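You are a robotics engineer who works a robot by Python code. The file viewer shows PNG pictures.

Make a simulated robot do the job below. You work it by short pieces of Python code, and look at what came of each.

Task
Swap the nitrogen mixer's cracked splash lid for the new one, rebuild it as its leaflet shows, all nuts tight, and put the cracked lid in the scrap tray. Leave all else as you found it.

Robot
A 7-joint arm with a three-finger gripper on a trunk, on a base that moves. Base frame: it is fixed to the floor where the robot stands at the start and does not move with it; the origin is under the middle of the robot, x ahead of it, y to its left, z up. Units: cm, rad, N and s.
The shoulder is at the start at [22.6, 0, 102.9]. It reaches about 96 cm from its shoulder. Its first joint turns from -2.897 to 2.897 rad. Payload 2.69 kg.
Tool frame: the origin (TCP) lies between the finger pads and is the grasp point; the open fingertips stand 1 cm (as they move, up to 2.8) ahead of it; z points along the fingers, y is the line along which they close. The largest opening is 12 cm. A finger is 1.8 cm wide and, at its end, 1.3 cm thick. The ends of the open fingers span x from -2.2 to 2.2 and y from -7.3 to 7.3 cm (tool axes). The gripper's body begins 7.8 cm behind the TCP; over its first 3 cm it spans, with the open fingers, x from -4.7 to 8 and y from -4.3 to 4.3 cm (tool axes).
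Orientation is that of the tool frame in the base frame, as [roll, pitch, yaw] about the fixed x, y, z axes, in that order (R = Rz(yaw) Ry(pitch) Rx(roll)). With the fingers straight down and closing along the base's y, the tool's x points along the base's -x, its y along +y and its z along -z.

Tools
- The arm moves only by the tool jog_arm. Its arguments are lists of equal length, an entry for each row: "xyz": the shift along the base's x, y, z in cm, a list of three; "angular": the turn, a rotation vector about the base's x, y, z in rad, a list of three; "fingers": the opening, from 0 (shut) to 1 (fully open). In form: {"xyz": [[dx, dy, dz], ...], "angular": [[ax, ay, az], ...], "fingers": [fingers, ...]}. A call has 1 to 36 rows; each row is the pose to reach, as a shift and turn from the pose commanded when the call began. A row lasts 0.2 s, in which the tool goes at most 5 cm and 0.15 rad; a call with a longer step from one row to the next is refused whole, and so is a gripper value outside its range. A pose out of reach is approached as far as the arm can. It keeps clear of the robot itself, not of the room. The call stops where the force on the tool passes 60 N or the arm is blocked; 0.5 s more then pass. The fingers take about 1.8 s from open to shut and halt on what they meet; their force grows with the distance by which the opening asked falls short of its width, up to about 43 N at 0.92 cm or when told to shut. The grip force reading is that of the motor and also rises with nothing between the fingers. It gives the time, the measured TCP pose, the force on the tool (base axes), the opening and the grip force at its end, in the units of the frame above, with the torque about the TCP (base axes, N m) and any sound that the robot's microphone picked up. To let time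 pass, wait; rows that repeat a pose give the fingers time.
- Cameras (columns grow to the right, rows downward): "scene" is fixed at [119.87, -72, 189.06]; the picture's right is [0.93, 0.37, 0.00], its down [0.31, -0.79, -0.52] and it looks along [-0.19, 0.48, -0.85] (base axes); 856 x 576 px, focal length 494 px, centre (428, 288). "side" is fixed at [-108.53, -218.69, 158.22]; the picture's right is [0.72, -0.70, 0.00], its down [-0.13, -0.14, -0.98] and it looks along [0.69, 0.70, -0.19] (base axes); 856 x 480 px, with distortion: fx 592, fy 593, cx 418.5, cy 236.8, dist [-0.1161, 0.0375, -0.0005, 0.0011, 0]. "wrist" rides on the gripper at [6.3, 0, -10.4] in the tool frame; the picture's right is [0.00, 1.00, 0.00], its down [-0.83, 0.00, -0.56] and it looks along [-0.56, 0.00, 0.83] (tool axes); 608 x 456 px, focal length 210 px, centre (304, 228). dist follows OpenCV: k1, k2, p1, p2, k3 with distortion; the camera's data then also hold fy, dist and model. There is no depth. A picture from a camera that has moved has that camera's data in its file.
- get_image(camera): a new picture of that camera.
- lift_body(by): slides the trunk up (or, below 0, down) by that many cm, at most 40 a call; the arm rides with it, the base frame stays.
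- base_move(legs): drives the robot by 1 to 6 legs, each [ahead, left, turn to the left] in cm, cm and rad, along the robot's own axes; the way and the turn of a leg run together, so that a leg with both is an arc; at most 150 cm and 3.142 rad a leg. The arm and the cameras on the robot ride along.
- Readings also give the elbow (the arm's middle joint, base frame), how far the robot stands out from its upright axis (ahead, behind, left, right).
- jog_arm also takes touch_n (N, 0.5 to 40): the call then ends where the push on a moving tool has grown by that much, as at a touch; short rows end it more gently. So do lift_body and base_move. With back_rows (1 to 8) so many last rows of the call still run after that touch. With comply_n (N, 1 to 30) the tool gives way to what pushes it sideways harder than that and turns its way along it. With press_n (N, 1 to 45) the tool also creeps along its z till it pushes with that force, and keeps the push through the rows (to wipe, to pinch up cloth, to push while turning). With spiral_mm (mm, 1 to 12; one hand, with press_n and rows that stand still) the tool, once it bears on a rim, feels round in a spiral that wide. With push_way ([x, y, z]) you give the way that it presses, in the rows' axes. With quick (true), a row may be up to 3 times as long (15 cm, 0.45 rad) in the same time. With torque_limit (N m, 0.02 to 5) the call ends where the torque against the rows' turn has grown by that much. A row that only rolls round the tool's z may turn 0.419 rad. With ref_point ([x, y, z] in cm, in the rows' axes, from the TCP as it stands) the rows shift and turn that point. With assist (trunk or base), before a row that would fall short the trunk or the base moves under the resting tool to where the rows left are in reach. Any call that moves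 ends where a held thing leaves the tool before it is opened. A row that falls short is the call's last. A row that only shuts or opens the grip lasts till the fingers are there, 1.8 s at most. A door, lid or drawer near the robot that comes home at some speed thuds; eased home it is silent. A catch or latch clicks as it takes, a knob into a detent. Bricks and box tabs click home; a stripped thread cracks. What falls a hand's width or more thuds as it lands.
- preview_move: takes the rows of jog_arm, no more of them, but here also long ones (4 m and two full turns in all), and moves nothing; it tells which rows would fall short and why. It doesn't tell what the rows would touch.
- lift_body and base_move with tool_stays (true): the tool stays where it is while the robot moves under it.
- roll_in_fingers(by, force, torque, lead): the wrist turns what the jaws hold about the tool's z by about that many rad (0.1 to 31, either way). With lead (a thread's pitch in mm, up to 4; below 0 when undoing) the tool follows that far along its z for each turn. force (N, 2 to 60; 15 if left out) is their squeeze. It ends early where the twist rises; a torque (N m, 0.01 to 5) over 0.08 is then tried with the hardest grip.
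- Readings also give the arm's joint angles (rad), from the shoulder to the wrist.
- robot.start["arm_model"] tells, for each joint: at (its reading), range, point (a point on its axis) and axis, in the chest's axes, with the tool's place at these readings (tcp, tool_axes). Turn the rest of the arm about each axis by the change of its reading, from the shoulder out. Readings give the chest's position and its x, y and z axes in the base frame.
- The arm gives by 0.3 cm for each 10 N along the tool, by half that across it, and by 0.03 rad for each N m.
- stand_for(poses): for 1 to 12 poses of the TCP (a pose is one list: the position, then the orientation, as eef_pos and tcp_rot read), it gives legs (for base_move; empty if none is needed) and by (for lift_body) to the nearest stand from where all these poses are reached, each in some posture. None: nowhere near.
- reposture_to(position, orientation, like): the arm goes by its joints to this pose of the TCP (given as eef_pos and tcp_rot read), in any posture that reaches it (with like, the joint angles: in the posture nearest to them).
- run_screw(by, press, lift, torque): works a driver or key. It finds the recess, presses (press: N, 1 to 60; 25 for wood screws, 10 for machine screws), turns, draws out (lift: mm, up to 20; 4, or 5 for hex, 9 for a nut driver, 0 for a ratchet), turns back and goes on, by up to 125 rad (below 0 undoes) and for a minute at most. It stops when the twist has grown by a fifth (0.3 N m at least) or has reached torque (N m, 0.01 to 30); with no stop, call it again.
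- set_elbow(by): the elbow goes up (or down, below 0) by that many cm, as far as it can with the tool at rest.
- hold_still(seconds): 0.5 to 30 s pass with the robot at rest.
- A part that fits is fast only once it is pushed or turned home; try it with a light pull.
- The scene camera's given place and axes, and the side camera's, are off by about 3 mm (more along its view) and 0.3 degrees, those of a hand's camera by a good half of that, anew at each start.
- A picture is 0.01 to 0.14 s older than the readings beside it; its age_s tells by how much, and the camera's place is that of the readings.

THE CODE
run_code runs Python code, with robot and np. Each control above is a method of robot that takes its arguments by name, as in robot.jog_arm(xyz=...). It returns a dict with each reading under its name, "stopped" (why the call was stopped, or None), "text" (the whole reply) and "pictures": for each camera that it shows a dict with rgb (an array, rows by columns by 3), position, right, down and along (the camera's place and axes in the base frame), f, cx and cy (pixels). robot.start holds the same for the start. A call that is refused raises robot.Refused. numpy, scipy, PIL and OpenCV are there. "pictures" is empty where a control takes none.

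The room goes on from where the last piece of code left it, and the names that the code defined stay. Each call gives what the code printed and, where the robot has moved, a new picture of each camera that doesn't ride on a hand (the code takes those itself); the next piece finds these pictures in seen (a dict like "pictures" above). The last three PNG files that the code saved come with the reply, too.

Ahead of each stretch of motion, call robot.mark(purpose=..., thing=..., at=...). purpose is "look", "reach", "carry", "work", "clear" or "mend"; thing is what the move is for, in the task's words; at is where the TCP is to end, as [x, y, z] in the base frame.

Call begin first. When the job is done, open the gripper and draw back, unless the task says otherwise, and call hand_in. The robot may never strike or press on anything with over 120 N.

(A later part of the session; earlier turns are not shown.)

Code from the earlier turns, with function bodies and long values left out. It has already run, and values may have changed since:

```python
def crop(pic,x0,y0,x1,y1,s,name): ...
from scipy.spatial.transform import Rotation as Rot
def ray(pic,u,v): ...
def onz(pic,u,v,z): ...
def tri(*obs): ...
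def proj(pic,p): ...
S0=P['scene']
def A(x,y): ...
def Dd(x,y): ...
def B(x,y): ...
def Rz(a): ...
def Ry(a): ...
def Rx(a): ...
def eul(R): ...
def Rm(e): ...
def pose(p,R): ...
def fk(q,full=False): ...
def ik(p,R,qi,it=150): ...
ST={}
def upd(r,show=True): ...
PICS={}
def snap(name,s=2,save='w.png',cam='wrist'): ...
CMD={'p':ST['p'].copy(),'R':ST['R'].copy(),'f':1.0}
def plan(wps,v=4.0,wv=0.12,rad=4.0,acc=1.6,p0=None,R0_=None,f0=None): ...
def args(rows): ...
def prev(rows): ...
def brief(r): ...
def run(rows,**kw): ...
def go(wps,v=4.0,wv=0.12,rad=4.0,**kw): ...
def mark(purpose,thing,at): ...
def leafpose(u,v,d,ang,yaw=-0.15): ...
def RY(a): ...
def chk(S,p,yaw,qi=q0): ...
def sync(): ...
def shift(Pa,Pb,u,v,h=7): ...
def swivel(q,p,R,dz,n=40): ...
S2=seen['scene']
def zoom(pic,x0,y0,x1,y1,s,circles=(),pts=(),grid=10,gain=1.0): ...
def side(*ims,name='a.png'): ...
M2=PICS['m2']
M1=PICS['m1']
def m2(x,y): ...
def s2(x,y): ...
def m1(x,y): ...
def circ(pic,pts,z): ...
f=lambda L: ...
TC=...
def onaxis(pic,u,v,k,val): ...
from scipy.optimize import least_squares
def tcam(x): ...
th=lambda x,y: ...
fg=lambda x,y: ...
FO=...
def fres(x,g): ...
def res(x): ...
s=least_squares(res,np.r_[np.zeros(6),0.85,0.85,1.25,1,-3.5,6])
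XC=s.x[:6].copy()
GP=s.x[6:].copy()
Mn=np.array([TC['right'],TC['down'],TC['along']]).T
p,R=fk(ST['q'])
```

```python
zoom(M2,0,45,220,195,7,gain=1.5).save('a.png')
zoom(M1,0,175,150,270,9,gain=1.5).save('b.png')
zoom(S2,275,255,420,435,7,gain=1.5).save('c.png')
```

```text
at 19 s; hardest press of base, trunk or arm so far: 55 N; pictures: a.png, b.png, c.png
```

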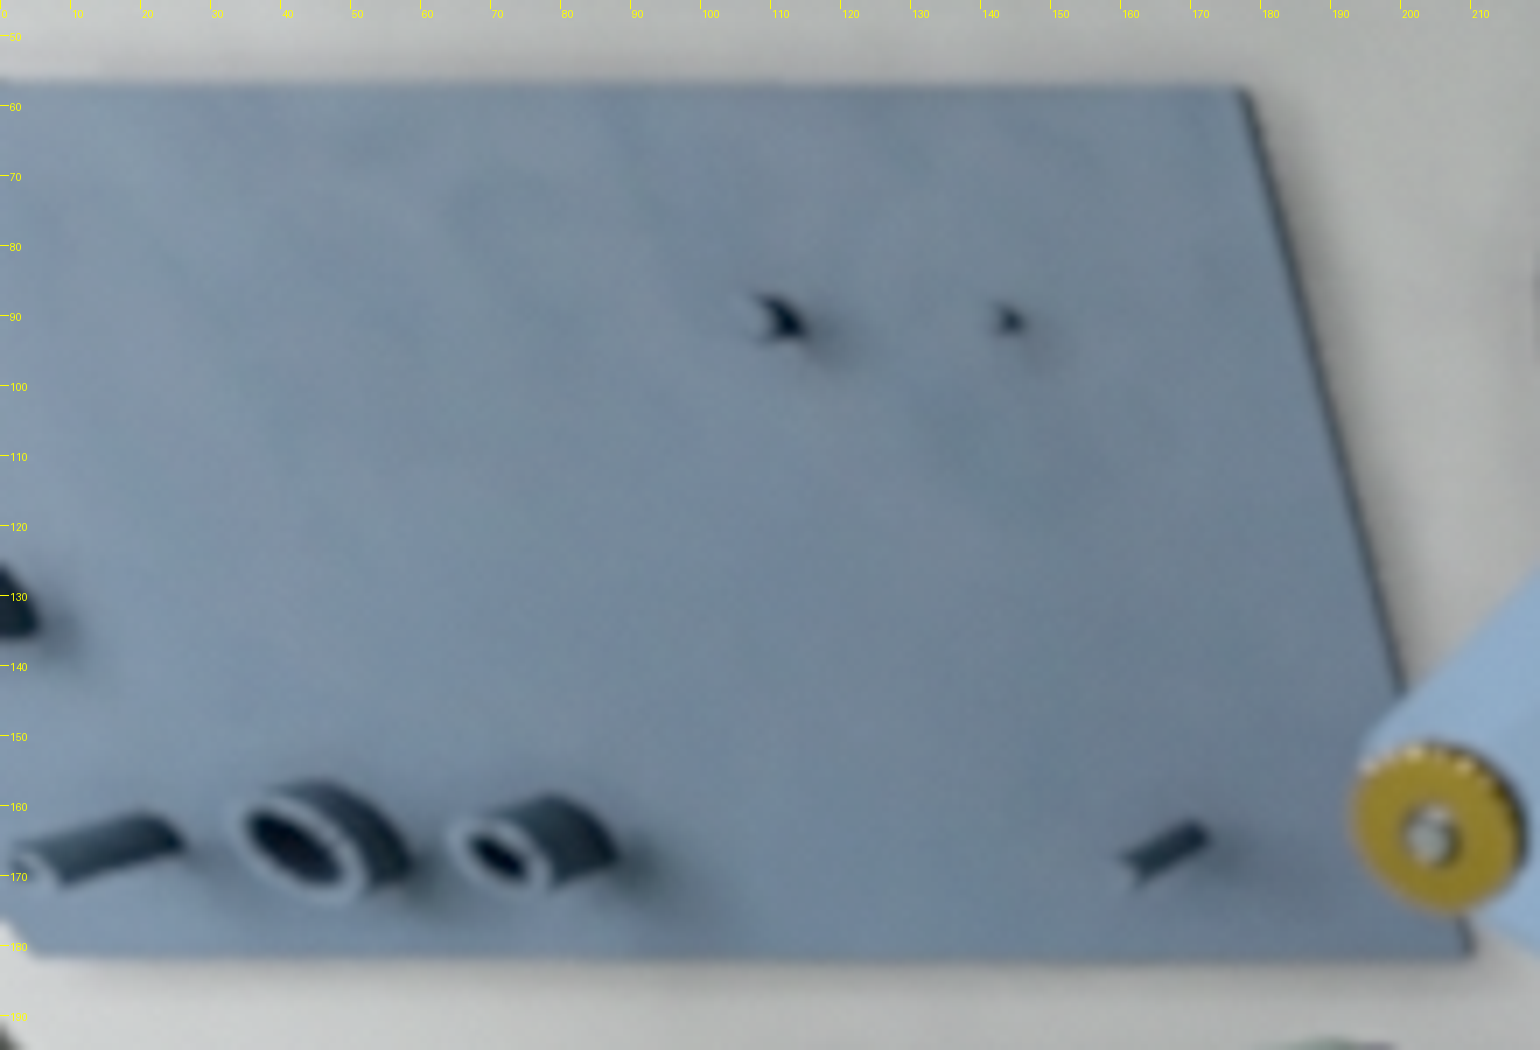

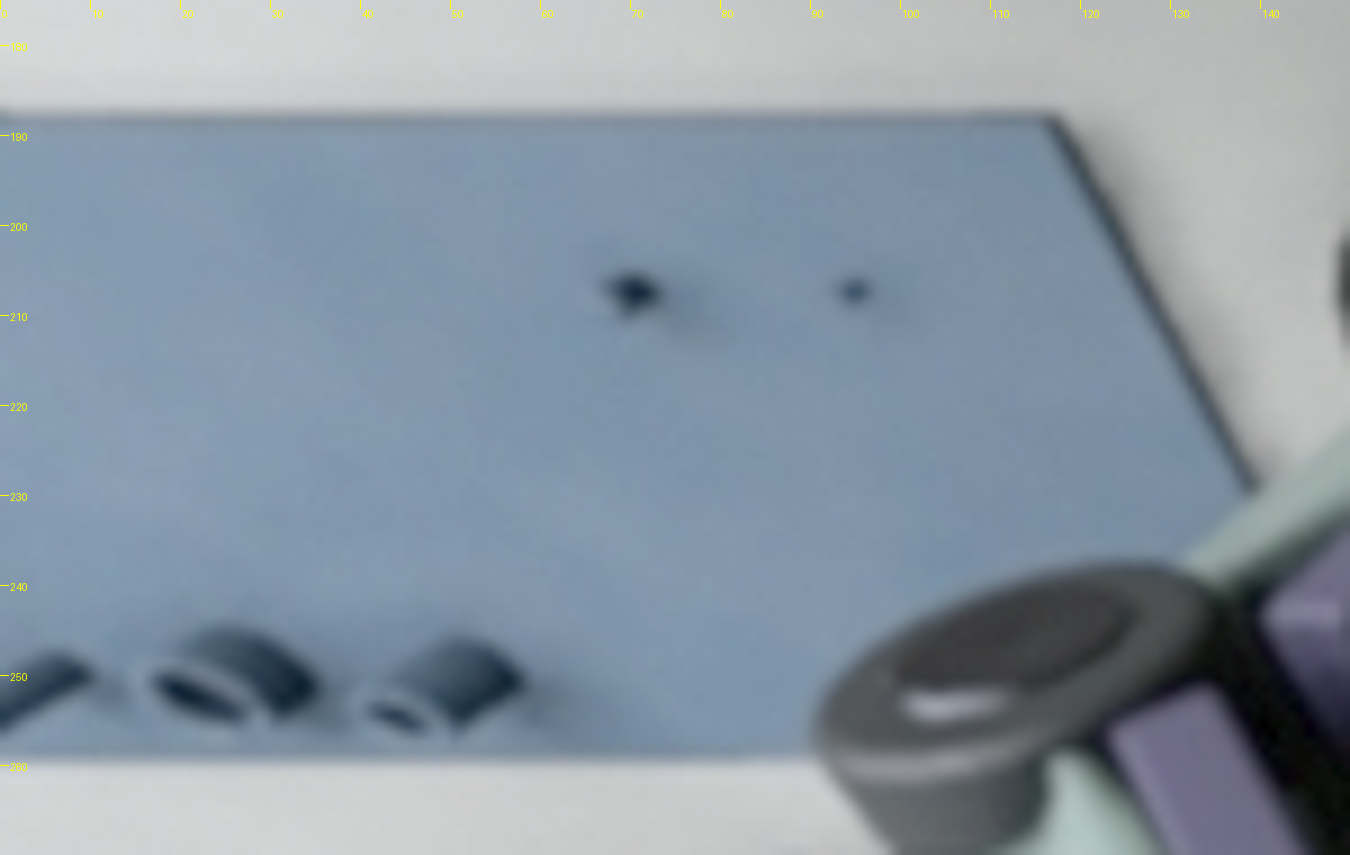

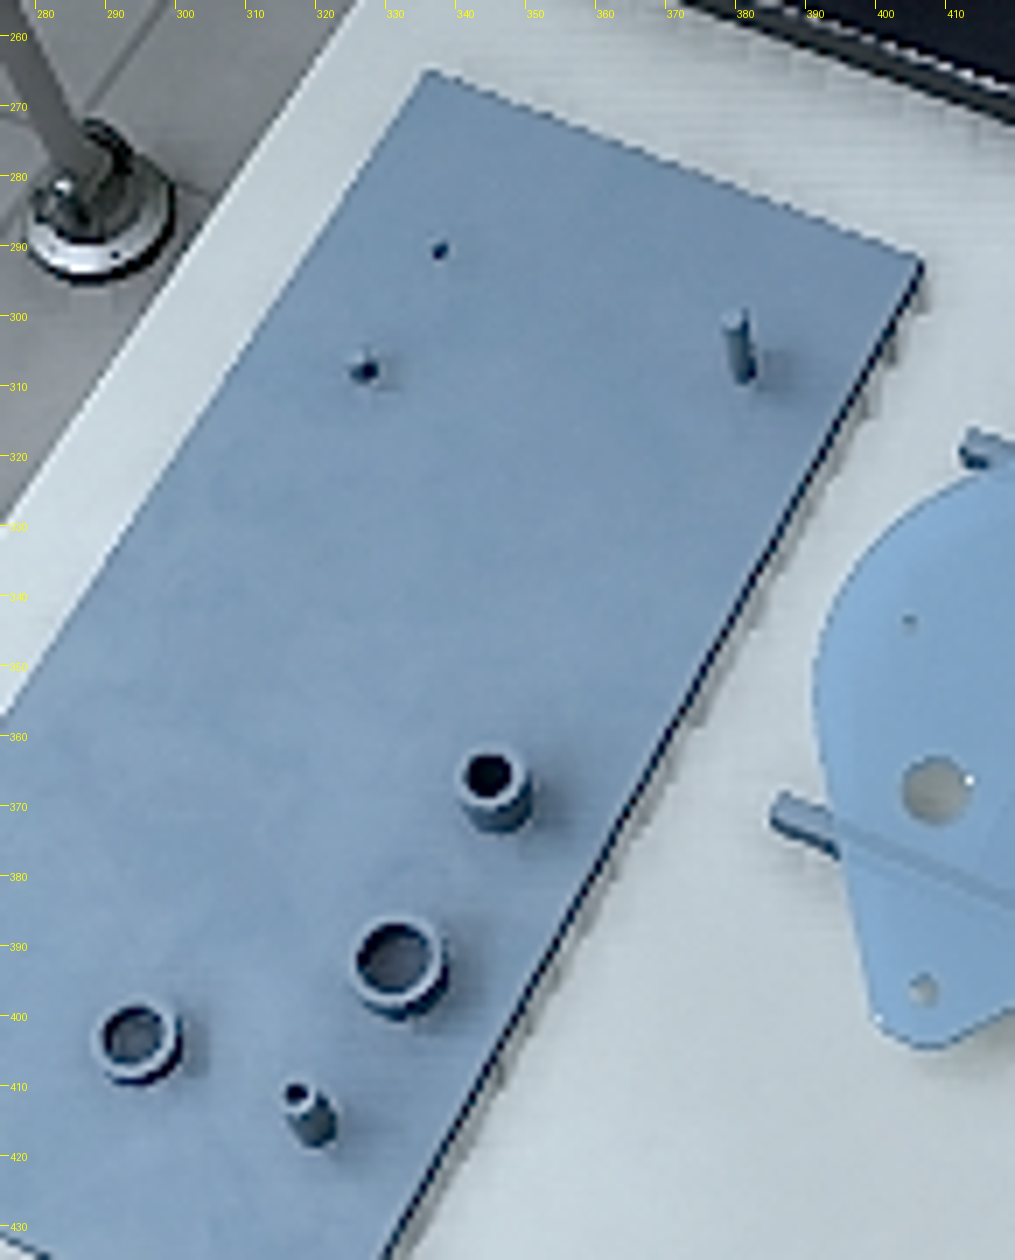

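```python
GIV_P=np.array([6.34,-0.07,-10.43]);GIV_R=Rot.from_rotvec([0.0008,0.001,-0.0062]).as_matrix()@Mn
def toolpose(w):
    Mc=np.array([w['right'],w['down'],w['along']]).T
    Rc=Rot.from_matrix(Mc@GIV_R.T)
    R=Rot.from_matrix(np.array([Rc.as_matrix(),w['R']])).mean().as_matrix()
    return (w['tcp']+w['position']-R@GIV_P)/2,R
def wcam(w,xc=None,d=None):
    xc=XC if xc is None else xc
    p,R=toolpose(w)
    if d is not None: p=p+d[:3];R=Rot.from_rotvec(d[3:]).as_matrix()@R
    c=tcam(xc)
    return dict(rgb=w['rgb'],position=p+R@c['position'],right=R@c['right'],down=R@c['down'],along=R@c['along'],f=209.6,cx=304.,cy=228.,tcp=p,R=R)
def scam(pic,x=None):
    x=XS if x is None else x
    dR=Rot.from_rotvec(x[3:6]).as_matrix()
    return dict(rgb=pic['rgb'],position=S0['position']+x[:3],right=dR@S0['right'],down=dR@S0['down'],along=dR@S0['along'],f=S0['f'],cx=428.,cy=288.)
OBS={}
def ob(name,pic,uv,sig=0.5): OBS.setdefault(name,[]).append((pic,np.array(uv,float),sig))
for n,o in dict(tube=[m2(337,450),s2(201,417)],nutC=[m2(120,505),s2(203,845)],nutD=[m2(1281,497),s2(637,156),m1(910,480)],nutA=[m2(705,1333),s2(980,340)],knob=[m2(702,1092),s2(693,245)],cap=[m2(697,700),s2(410,187)],probe=[m2(695,153),m1(207,268)],crack=[m2(890,62),m1(417,157)],crack2=[m2(487,93),s2(92,555)],funnel=[m2(1022,410),m1(527,520)]).items():
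    for pic,u,v in o: ob(n,'m2' if pic is M2 else 'm1' if pic is M1 else 'S',(u,v),1.0 if n in('funnel','cap') else 0.5)
a2=lambda x,y:(x/7,45+y/7);a1=lambda x,y:(x/9,175+y/9);as_=lambda x,y:(275+x/7,255+y/7)
ob('mc1','m2',a2(1236,88));ob('mc1','m1',a1(1045,120));ob('mc1','S',as_(430,69))
ob('mc2','m2',a2(1466,960));ob('mc2','S',as_(920,260))
ob('mc3','m2',a2(32,957));ob('mc3','S',B(450,1012)[1:])
ob('p1','m2',a2(1008,321));ob('p1','m1',a1(853,291));ob('p1','S',as_(440,250))
ob('c1','m2',a2(498,855));ob('c1','m1',a1(398,716));ob('c1','S',as_(489,775))
ob('c2','m2',a2(296,847));ob('c2','m1',a1(200,698));ob('c2','S',as_(395,958))
ob('c4','m2',a2(30,873));ob('c4','S',as_(297,1093))
ob('p3','m2',a2(1125,873));ob('p3','S',as_(735,320))
ob('tc','m1',(1320/2.5,414/2.5),1);ob('tc','S',(448.5,73.5),1)
XS=np.zeros(6);PD={}
def BA(show=True):
    global XC,XS,GP,PTS
    names=[n for n in OBS if len(OBS[n])>1];pics=sorted({o[0] for n in names for o in OBS[n]}-{'S'})
    def cams(x):
        c={k:wcam(PICS[k],x[:6],x[18+6*i:24+6*i]) for i,k in enumerate(pics)};c['S']=scam(S0,x[6:12]);return c
    x0=np.r_[XC,XS,GP,np.zeros(6*len(pics))];c=cams(x0)
    x0=np.r_[x0,np.concatenate([tri(*[(c[k],*uv) for k,uv,s in OBS[n]])[0] for n in names])];o=18+6*len(pics)
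    def res(x):
        c=cams(x);r=[]
        for i,n in enumerate(names):
            for k,uv,s in OBS[n]: r+=list((proj(c[k],x[o+3*i:o+3*i+3])-uv)/s)
        r+=[a*0.6 for a in fres(x[:6],x[12:18])]
        r+=list((x[:3]-[0.04,-0.07,-0.03])/0.17)+list((x[3:6]-[0.0008,0.001,-0.0062])/0.003)+list(x[6:9]/0.35)+list(x[9:12]/0.005)
        for i in range(len(pics)): r+=list(x[18+6*i:21+6*i]/0.07)+list(x[21+6*i:24+6*i]/0.0012)
        return np.array(r)
    s=least_squares(res,x0,loss='soft_l1',x_scale='jac');x=s.x
    XC,XS,GP=x[:6],x[6:12],x[12:18]
    for i,k in enumerate(pics): PD[k]=x[18+6*i:24+6*i]
    PTS={n:x[o+3*i:o+3*i+3] for i,n in enumerate(names)};c=cams(x)
    if show:
        print('XC',np.round(XC,4).tolist(),'XS',np.round(XS,4).tolist(),'cost',s.cost)
        for n in names: print(n,PTS[n],[(k,round(float(np.linalg.norm(proj(c[k],PTS[n])-uv)),1)) for k,uv,s_ in OBS[n]])
def C(k): return wcam(PICS[k],None,PD.get(k))
BA()
SC=scam(S2)
print('c3',onz(SC,*as_(134,1035),79.3),'nutB',onz(SC,*s2(1277,430)[1:],PTS['nutA'][2]))
```

```text
XC [-0.1962, 0.1152, -0.005, -0.0034, 0.0015, -0.0078] XS [0.0125, -0.04, 0.1956, -0.001, 0.0051, 0.0015] cost 11.878400315365003
tube [ 78.95   1.4  104.35] [('m2', 0.0), ('S', 0.0)]
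nutC [81.33 -4.9  98.35] [('m2', 0.0), ('S', 0.1)]
nutD [82.12 18.11 98.2 ] [('m2', 0.1), ('S', 0.2), ('m1', 0.0)]
nutA [ 94.75   6.14 107.95] [('m2', 0.0), ('S', 0.1)]
knob [ 88.32   6.36 108.15] [('m2', 0.1), ('S', 0.2)]
cap [ 81.77   6.58 107.3 ] [('m2', 0.1), ('S', 0.2)]
probe [75.73  6.73 98.45] [('m2', 0.2), ('m1', 0.4)]
crack [74.59 10.2  96.89] [('m2', 0.1), ('m1', 0.1)]
crack2 [74.78  3.08 96.83] [('m2', 0.0), ('S', 0.0)]
funnel [ 79.62  12.2  100.92] [('m2', 0.3), ('m1', 0.5)]
mc1 [ 69.48 -12.91  80.41] [('m2', 0.1), ('m1', 0.3), ('S', 0.5)]
mc2 [ 90.24 -13.75  80.38] [('m2', 0.2), ('S', 0.3)]
mc3 [ 88.5  -57.51  80.31] [('m2', 0.1), ('S', 0.2)]
p1 [ 73.66 -20.    80.66] [('m2', 0.1), ('m1', 0.1), ('S', 0.2)]
c1 [ 85.31 -38.47  82.76] [('m2', 0.2), ('m1', 0.2), ('S', 0.1)]
c2 [ 85.09 -44.96  81.92] [('m2', 0.1), ('m1', 0.1), ('S', 0.0)]
c4 [ 84.98 -50.39  83.75] [('m2', 0.3), ('S', 0.5)]
p3 [ 86.1  -20.42  84.1 ] [('m2', 0.1), ('S', 0.1)]
tc [68.47 75.49 79.13] [('m1', 0.0), ('S', 0.1)]
c3 [ 77.52 -49.76  79.3 ] nutB [101.24   5.96 107.95]
at 19 s; hardest press of base, trunk or arm so far: 55 N; pictures: none, as the robot has not moved
```

```python
del OBS['tc']
YM=-0.033
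_,Rt=toolpose(M2);CMD['p']=C('m2')['tcp'].copy();CMD['R']=C('m2')['R'].copy();print(CMD['p'])
mark('reach','silver cap',[81.77,6.58,109.5])
go([([81.77,6.58,111.2],RY(YM),0.45)],v=2.5)
w=snap('m3',2.5);print(toolpose(w)[0])
zoom(C('m3'),215,130,395,310,7,circles=[(81.77,6.58,107.3,1.98),(81.77,6.58,106.5,1.98),(88.3,6.36,108.15,2.0),(88.3,6.36,106.5,2.0)],gain=1.6).save('a.png')
```

```text
[ 80.36   6.66 112.87]
t 20.7 p [81.81, 6.49, 111.16] rot [-0.003, 0.0, -0.034] F [-0.9, -0.3, -0.4] T [-0.03, 0.02, 0.01] w 5.45 g 0.1 stop None
    joints allow a turn about the tool's z of: [1.222, -4.712]
    hardest press of base, trunk or arm so far: 55 N
    stops so far: 1
    q [0.209, 2.063, -1.136, 1.67, 2.136, -1.901, 1.7] elbow [81.9, -26.99, 121.41]
[ 81.84   6.44 111.12]
at 21 s; hardest press of base, trunk or arm so far: 55 N; pictures: scene, side, w.png, a.png
```

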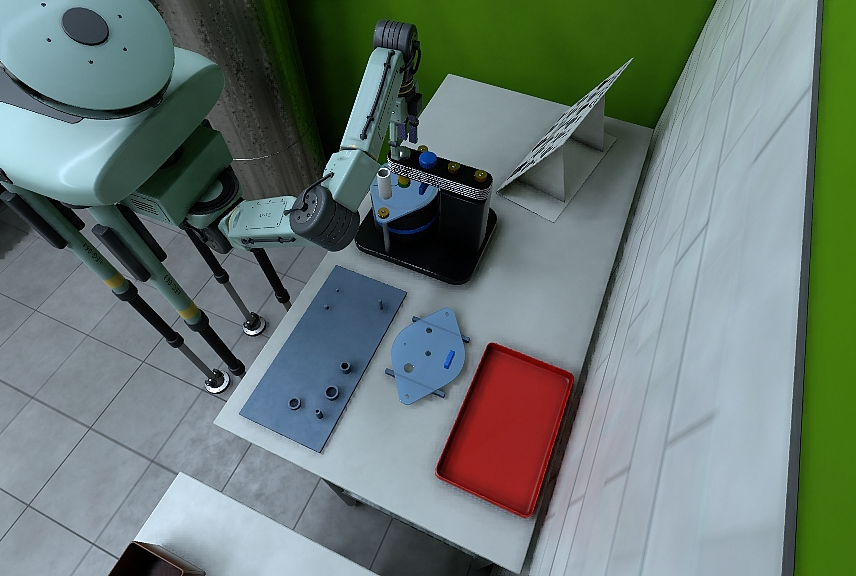

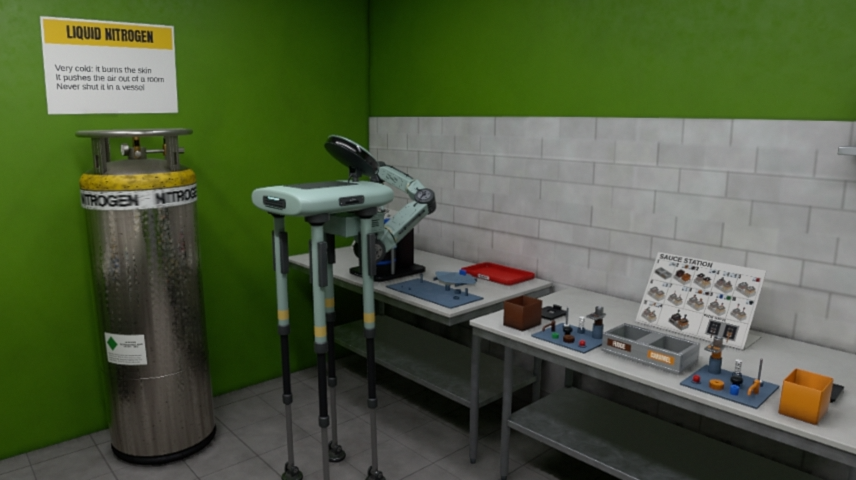

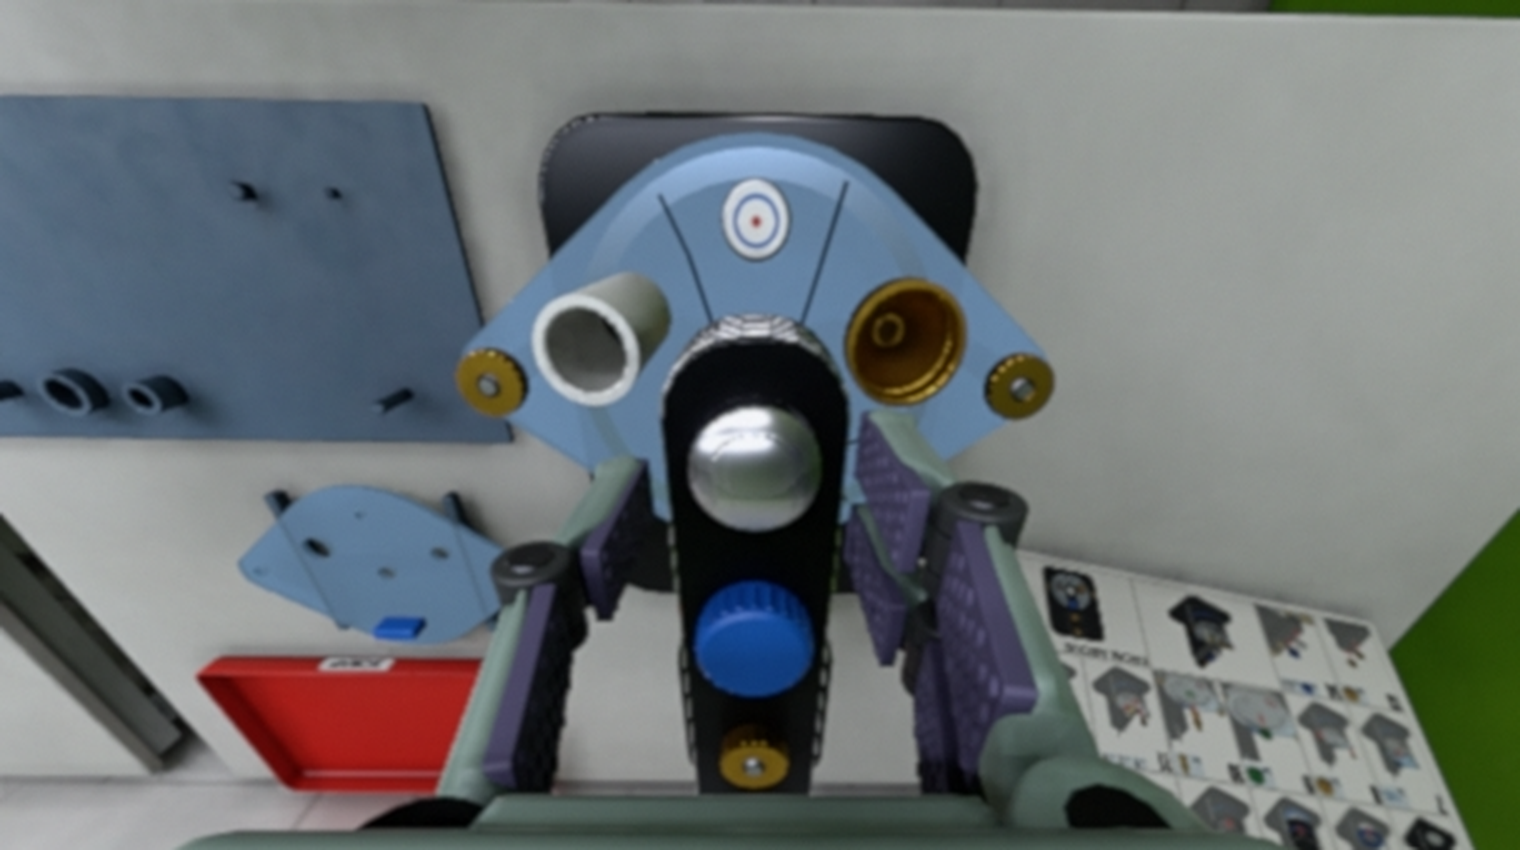

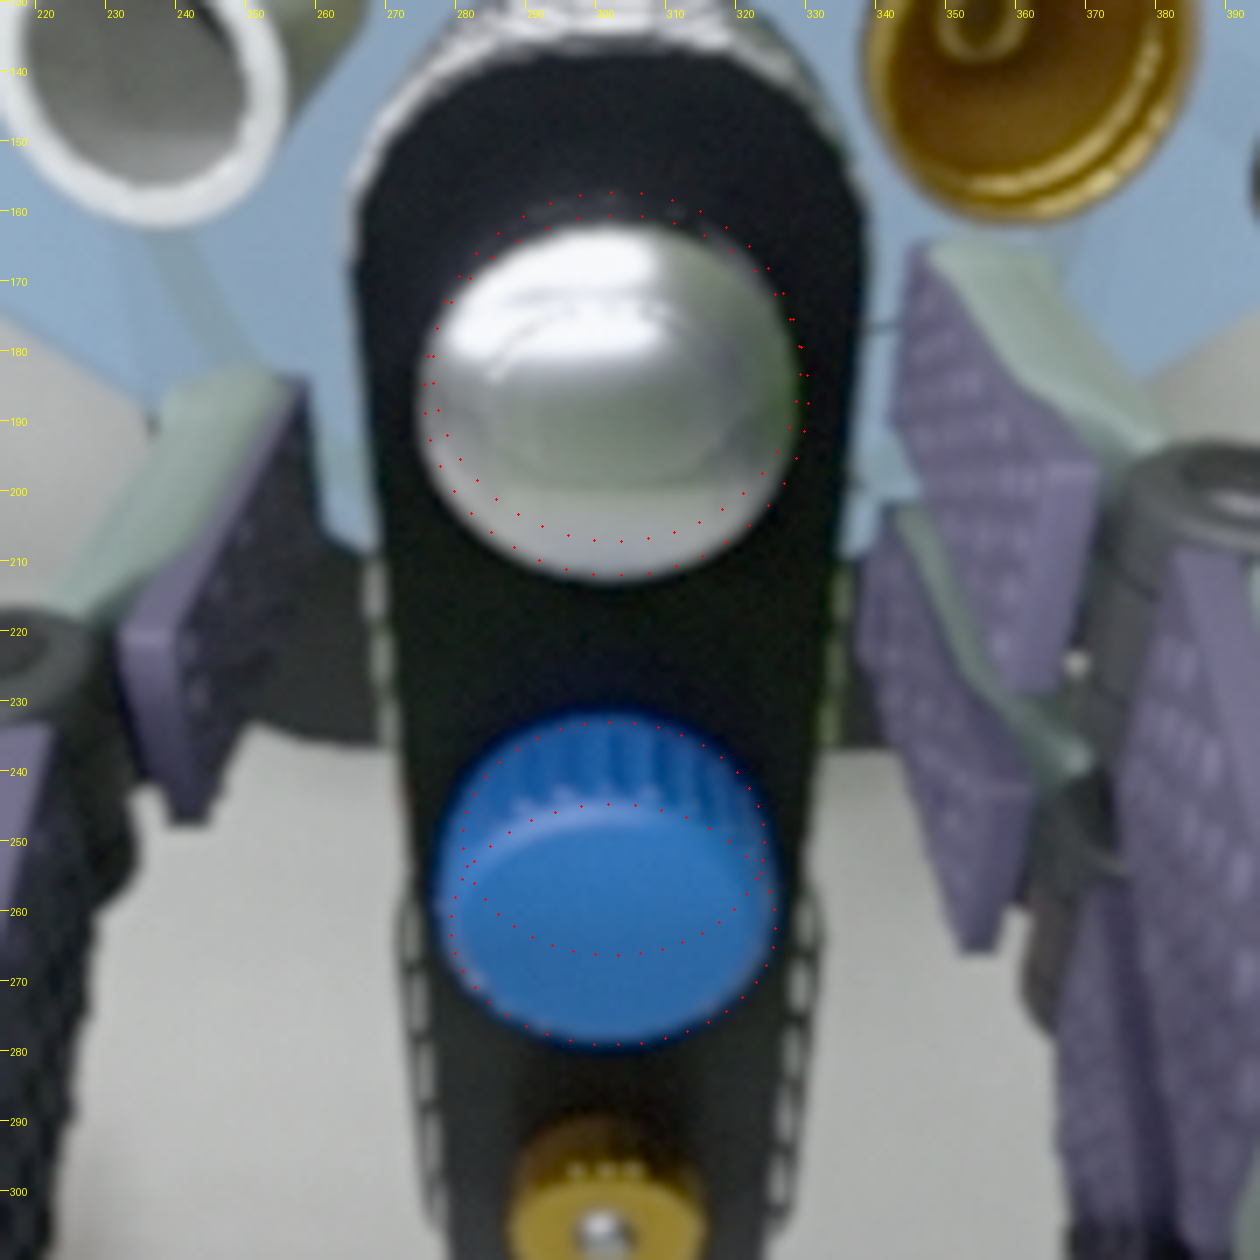

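```python
tc=tcam(XC)
z3=lambda x,y:(215+x/7,130+y/7)
print(onaxis(tc,*z3(305,378),0,GP[0]),onaxis(tc,*z3(910,243),0,GP[2]+GP[0]),onaxis(tc,*z3(322,520),0,-GP[0]),onaxis(tc,*z3(857,655),0,-GP[2]-GP[0]),GP)
c3=C('m3')
cp,e=circ(c3,[z3(*a) for a in [(418,410),(802,410),(610,222),(610,583)]],107.35);print(cp,e,cp[:3]-c3['tcp'])
print(circ(c3,[z3(*a) for a in [(438,915),(778,915),(608,803),(608,1052)]],108.15))
for z in (106.2,106.5,106.8): print(z,onz(c3,*z3(608,710),z),onz(c3,*z3(610,198),z),onz(c3,*z3(610,52),z),onz(SC,*s2(690,377)[1:],z))
zoom(SC,365,135,500,225,11,circles=[(81.85,6.55,107.35,1.98),(81.85,6.55,106.5,1.98),(88.3,6.36,108.15,2.05),(88.3,6.36,106.5,2.05),(94.75,6.14,107.95,1.5),(94.75,6.14,106.5,1.3),(81.85,6.55,106.5,3.4),(78.95,1.4,104.35,1.6),(78.95,1.4,96.85,1.6)],gain=1.8).save('b.png')
```

```text
[ 0.86 -2.77  2.62] [2.14 2.76 2.69] [-0.86 -2.88  3.09] [-2.14  2.68  2.57] [ 0.86  0.83  1.28  1.   -3.68  6.03]
[ 81.83   6.51 107.35   1.98] 0.0028807877555010165 [-0.01  0.07 -3.77]
(array([ 88.35,   6.29, 108.15,   2.09]), np.float64(0.014180658115601315))
106.2 [ 86.32   6.34 106.2 ] [ 79.93   6.56 106.2 ] [ 78.53   6.61 106.2 ] [ 88.92   4.59 106.2 ]
106.5 [ 86.11   6.35 106.5 ] [ 79.85   6.57 106.5 ] [ 78.48   6.61 106.5 ] [ 89.03   4.31 106.5 ]
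106.8 [ 85.9    6.36 106.8 ] [ 79.76   6.57 106.8 ] [ 78.42   6.61 106.8 ] [ 89.14   4.03 106.8 ]
at 21 s; hardest press of base, trunk or arm so far: 55 N; pictures: b.png
```

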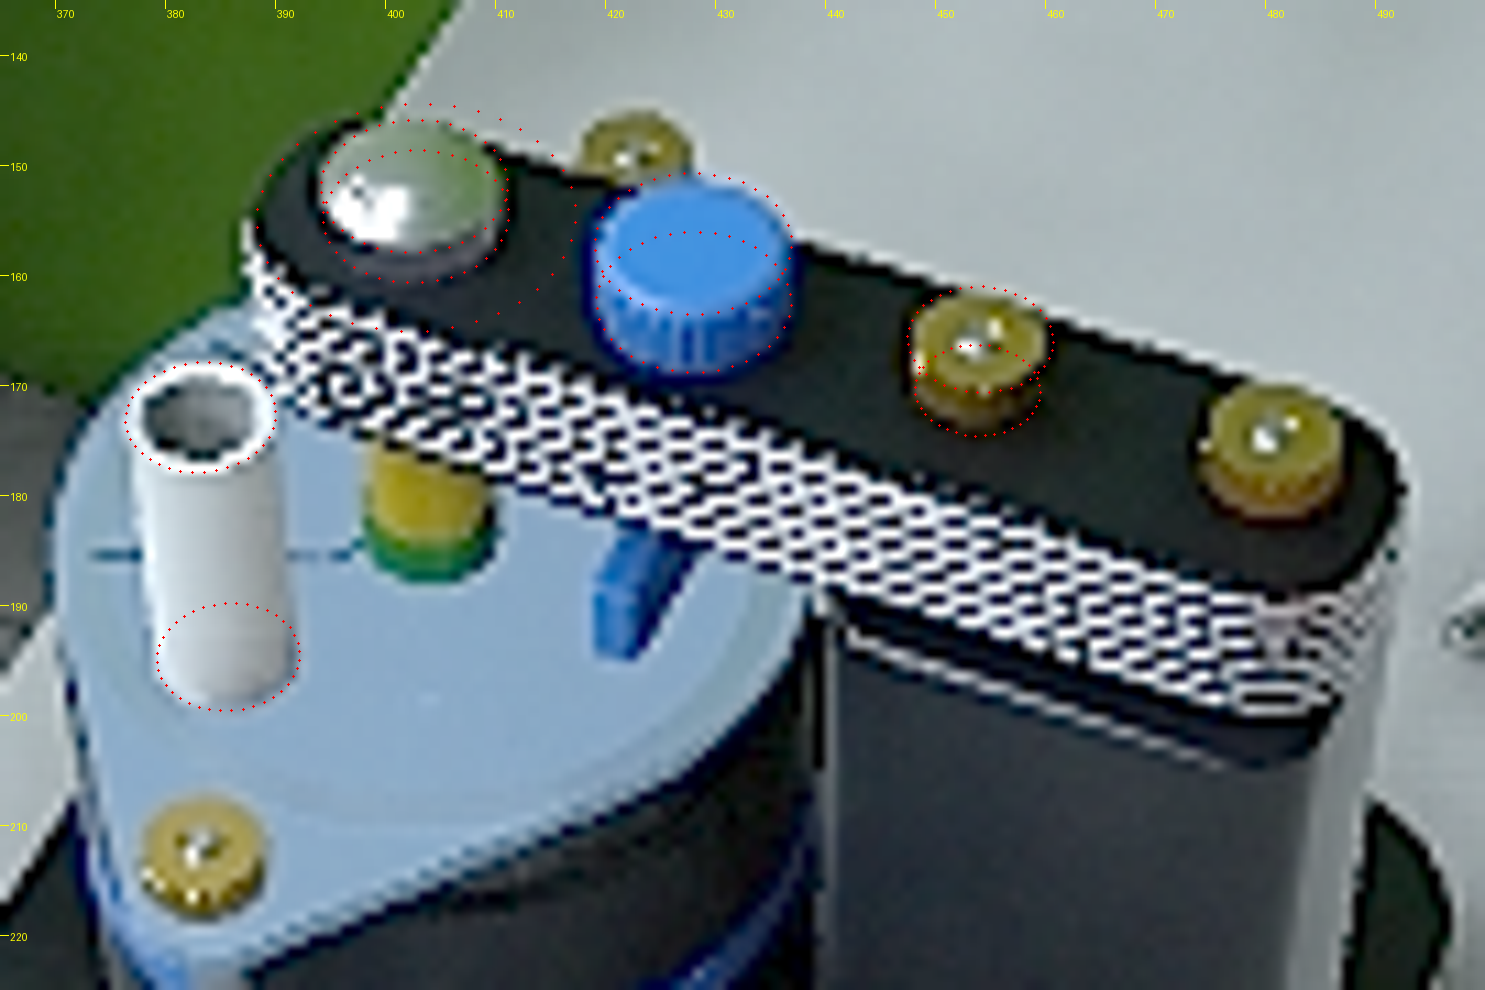

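```python
def rel(d,R=None,f=None): return (CMD['p']+np.array(d,float),R,f)
def grip(width):
    return run([(CMD['p'].copy(),CMD['R'].copy(),width/12)])
def est(): 
    w=snap('_',save=None); return toolpose(w)[0]
HOME={}
go([rel([-0.01,0.07,-1.78],None,0.42)],v=2)
grip(3.4)
w=snap('cap_g',2.5);print(toolpose(w)[0],CMD['p'])
HOME['cap']=(toolpose(w)[0],CMD['p'].copy())
```

```text
t 21.5 p [81.75, 6.48, 109.49] rot [-0.003, 0.0, -0.034] F [1.1, -0.3, 4.1] T [0.08, 0.01, -0.02] w 5.0 g 0.1 stop None
    joints allow a turn about the tool's z of: [1.222, -4.712]
    hardest press of base, trunk or arm so far: 55 N
    stops so far: 1
    q [0.213, 2.039, -1.152, 1.71, 2.119, -1.873, 1.716] elbow [82.68, -27.31, 120.37]
t 22.2 p [81.84, 6.49, 109.38] rot [-0.003, 0.0, -0.034] F [-0.4, -1.3, 5.1] T [-0.01, -0.01, -0.01] w 3.71 g 9.9 stop None
    mean force: [0.09, -1.37, 4.15]
    joints allow a turn about the tool's z of: [1.222, -4.712]
    hardest press of base, trunk or arm so far: 55 N
    stops so far: 1
    q [0.216, 2.039, -1.15, 1.71, 2.119, -1.874, 1.716] elbow [82.68, -27.34, 120.64]
[ 81.81   6.5  109.38] [ 81.76   6.65 109.42]
at 22 s; hardest press of base, trunk or arm so far: 55 N; pictures: scene, side, w.png
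```

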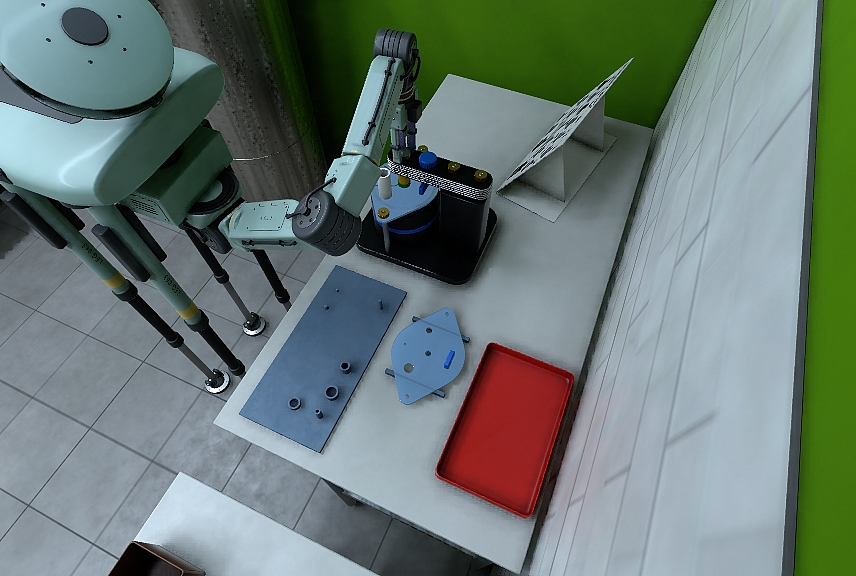

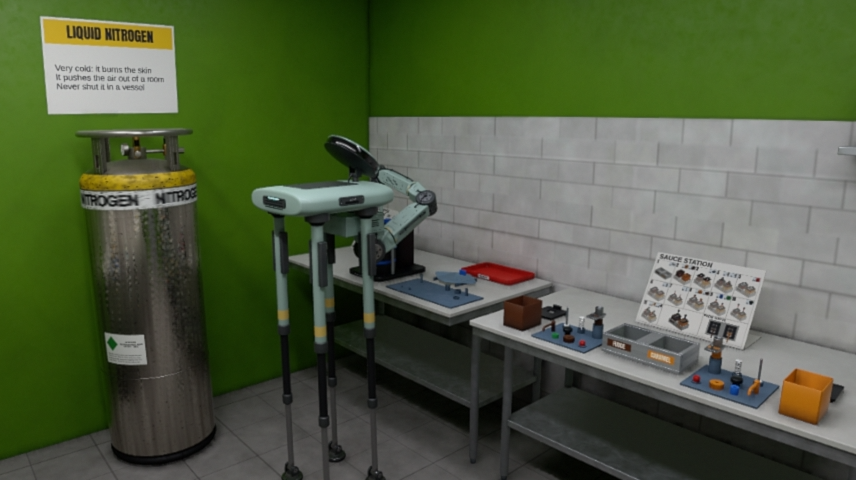

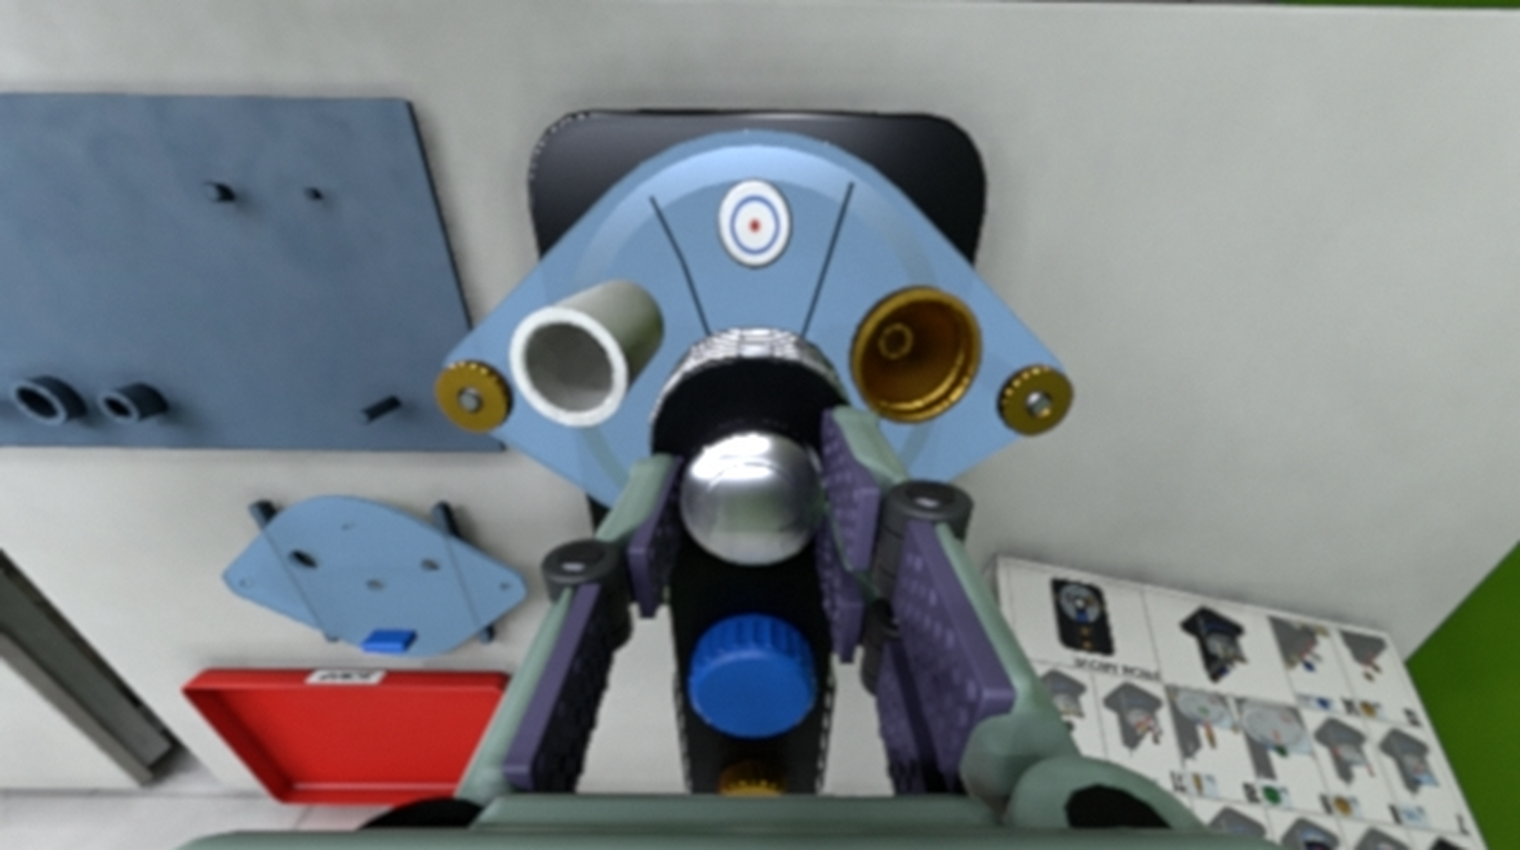

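```python
mark('work','silver cap',CMD['p']+[0,0,3])
rows=[(CMD['p']+[0,0,0.1],CMD['R'],3.05/12)]*2+plan([rel([0,0,3.0])],v=1,p0=CMD['p']+[0,0,0.1],f0=3.05/12)
run(rows,touch_n=30)
w=snap('cap_up',2.5)
zoom(scam(seen['scene']),365,100,500,200,8).save('a.png')
s_=robot.get_image(camera='scene')['pictures']['scene'];zoom(s_,365,110,500,200,9,gain=1.5).save('a.png')
```

```text
t 24.6 p [81.82, 6.59, 112.36] rot [-0.003, 0.0, -0.034] F [-0.6, -0.5, 0.0] T [0.0, 0.0, 0.0] w 3.71 g 23.8 stop None
    joints allow a turn about the tool's z of: [1.222, -4.712]
    heard: pop
    hardest press of base, trunk or arm so far: 55 N
    stops so far: 1
    q [0.197, 2.072, -1.122, 1.641, 2.14, -1.925, 1.698] elbow [82.09, -26.71, 121.61]
at 25 s; hardest press of base, trunk or arm so far: 55 N; pictures: scene, side, w.png, a.png
```

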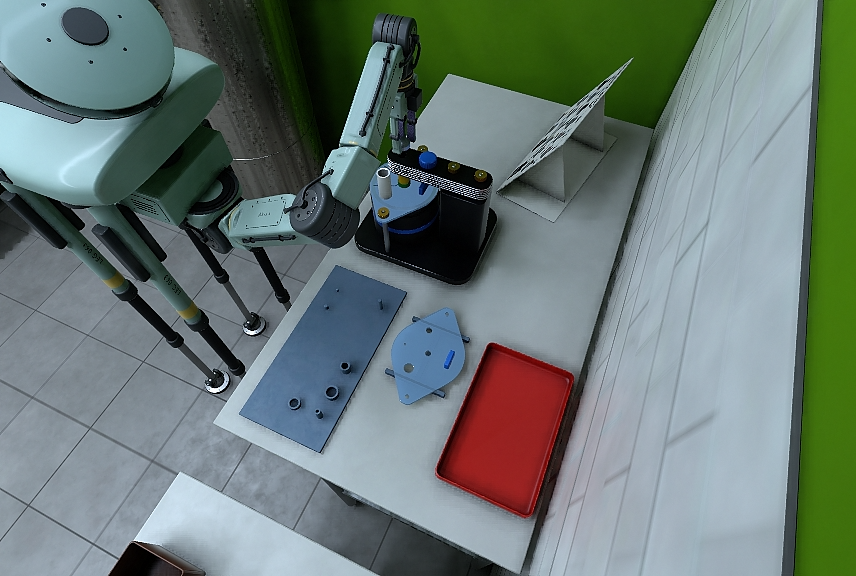

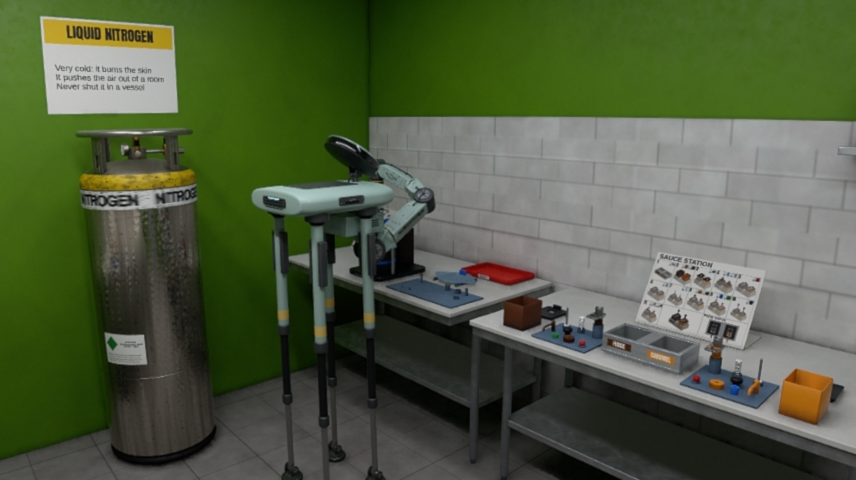

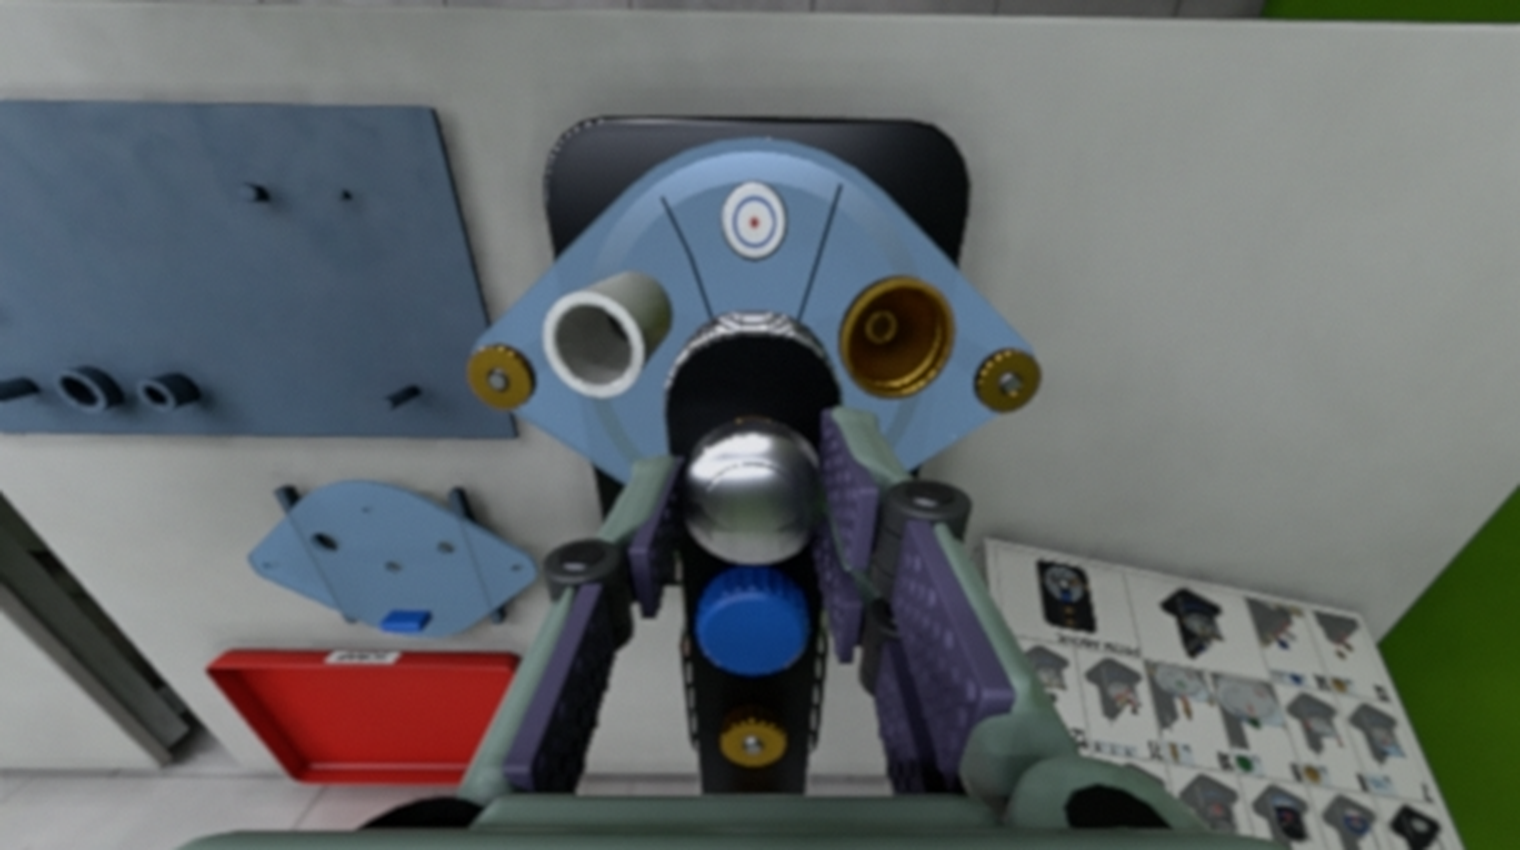

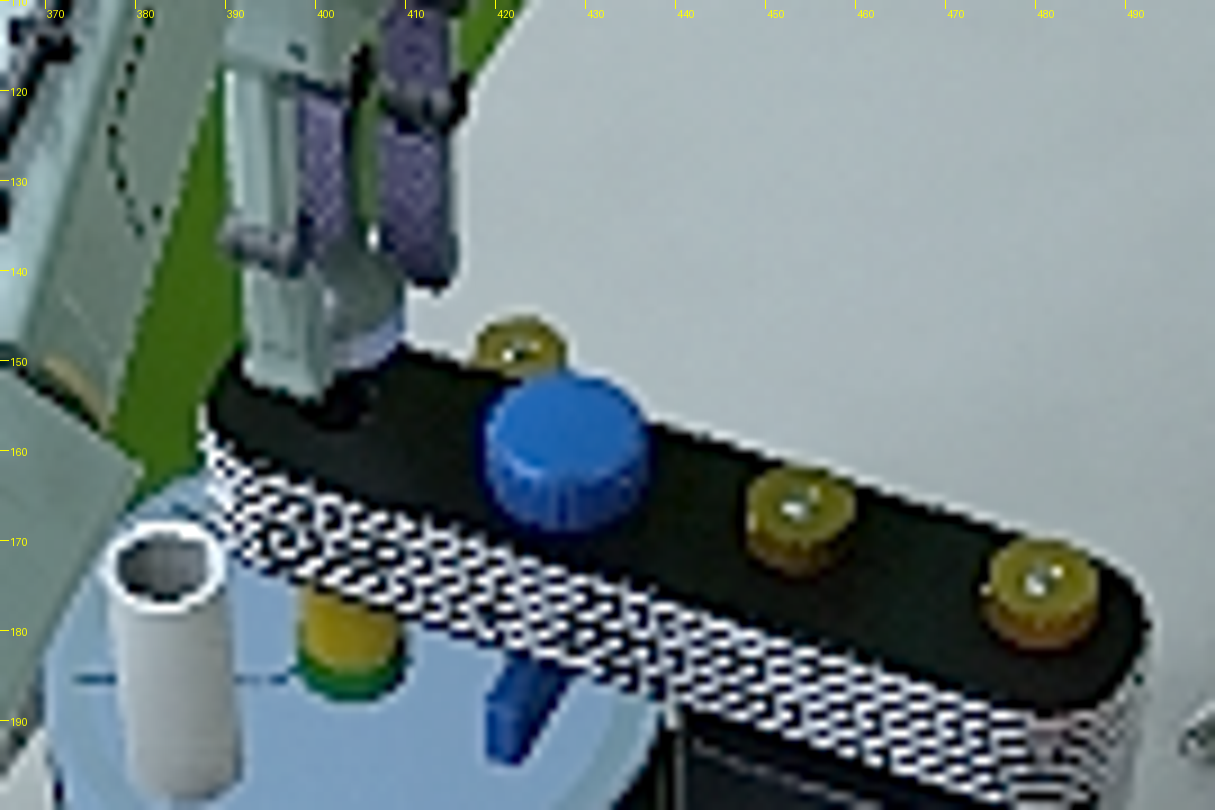

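```python
SC=scam(S2)
print(onz(SC,*as_(134,1035),81.2))
zoom(SC,280,390,335,425,20,circles=[(78.2,-50.3,81.2,1.55),(78.2,-50.3,80.35,1.55)],gain=1.3).save('a.png')
mark('carry','silver cap',[78.2,-50.3,84])
rows=plan([([82,-9,112],None),([78.2,-50.3,89.5],None)],rad=10)
prev(rows)
run(rows)
w=snap('c3a',2.5);print(toolpose(w)[0])
```

```text
[ 78.25 -50.14  81.2 ]
19 every row is in reach
t 29.0 p [78.37, -50.27, 89.53] rot [-0.003, 0.0, -0.034] F [-0.3, -0.3, -1.1] T [-0.01, 0.0, 0.0] w 3.71 g 23.9 stop None
    joints allow a turn about the tool's z of: [2.443, -3.316]
    hardest press of base, trunk or arm so far: 55 N
    stops so far: 1
    q [1.878, 1.676, -1.332, 2.189, 1.794, -1.703, 0.372] elbow [43.59, -59.16, 107.36]
[ 78.35 -50.28  89.57]
at 29 s; hardest press of base, trunk or arm so far: 55 N; pictures: scene, side, a.png, w.png
```

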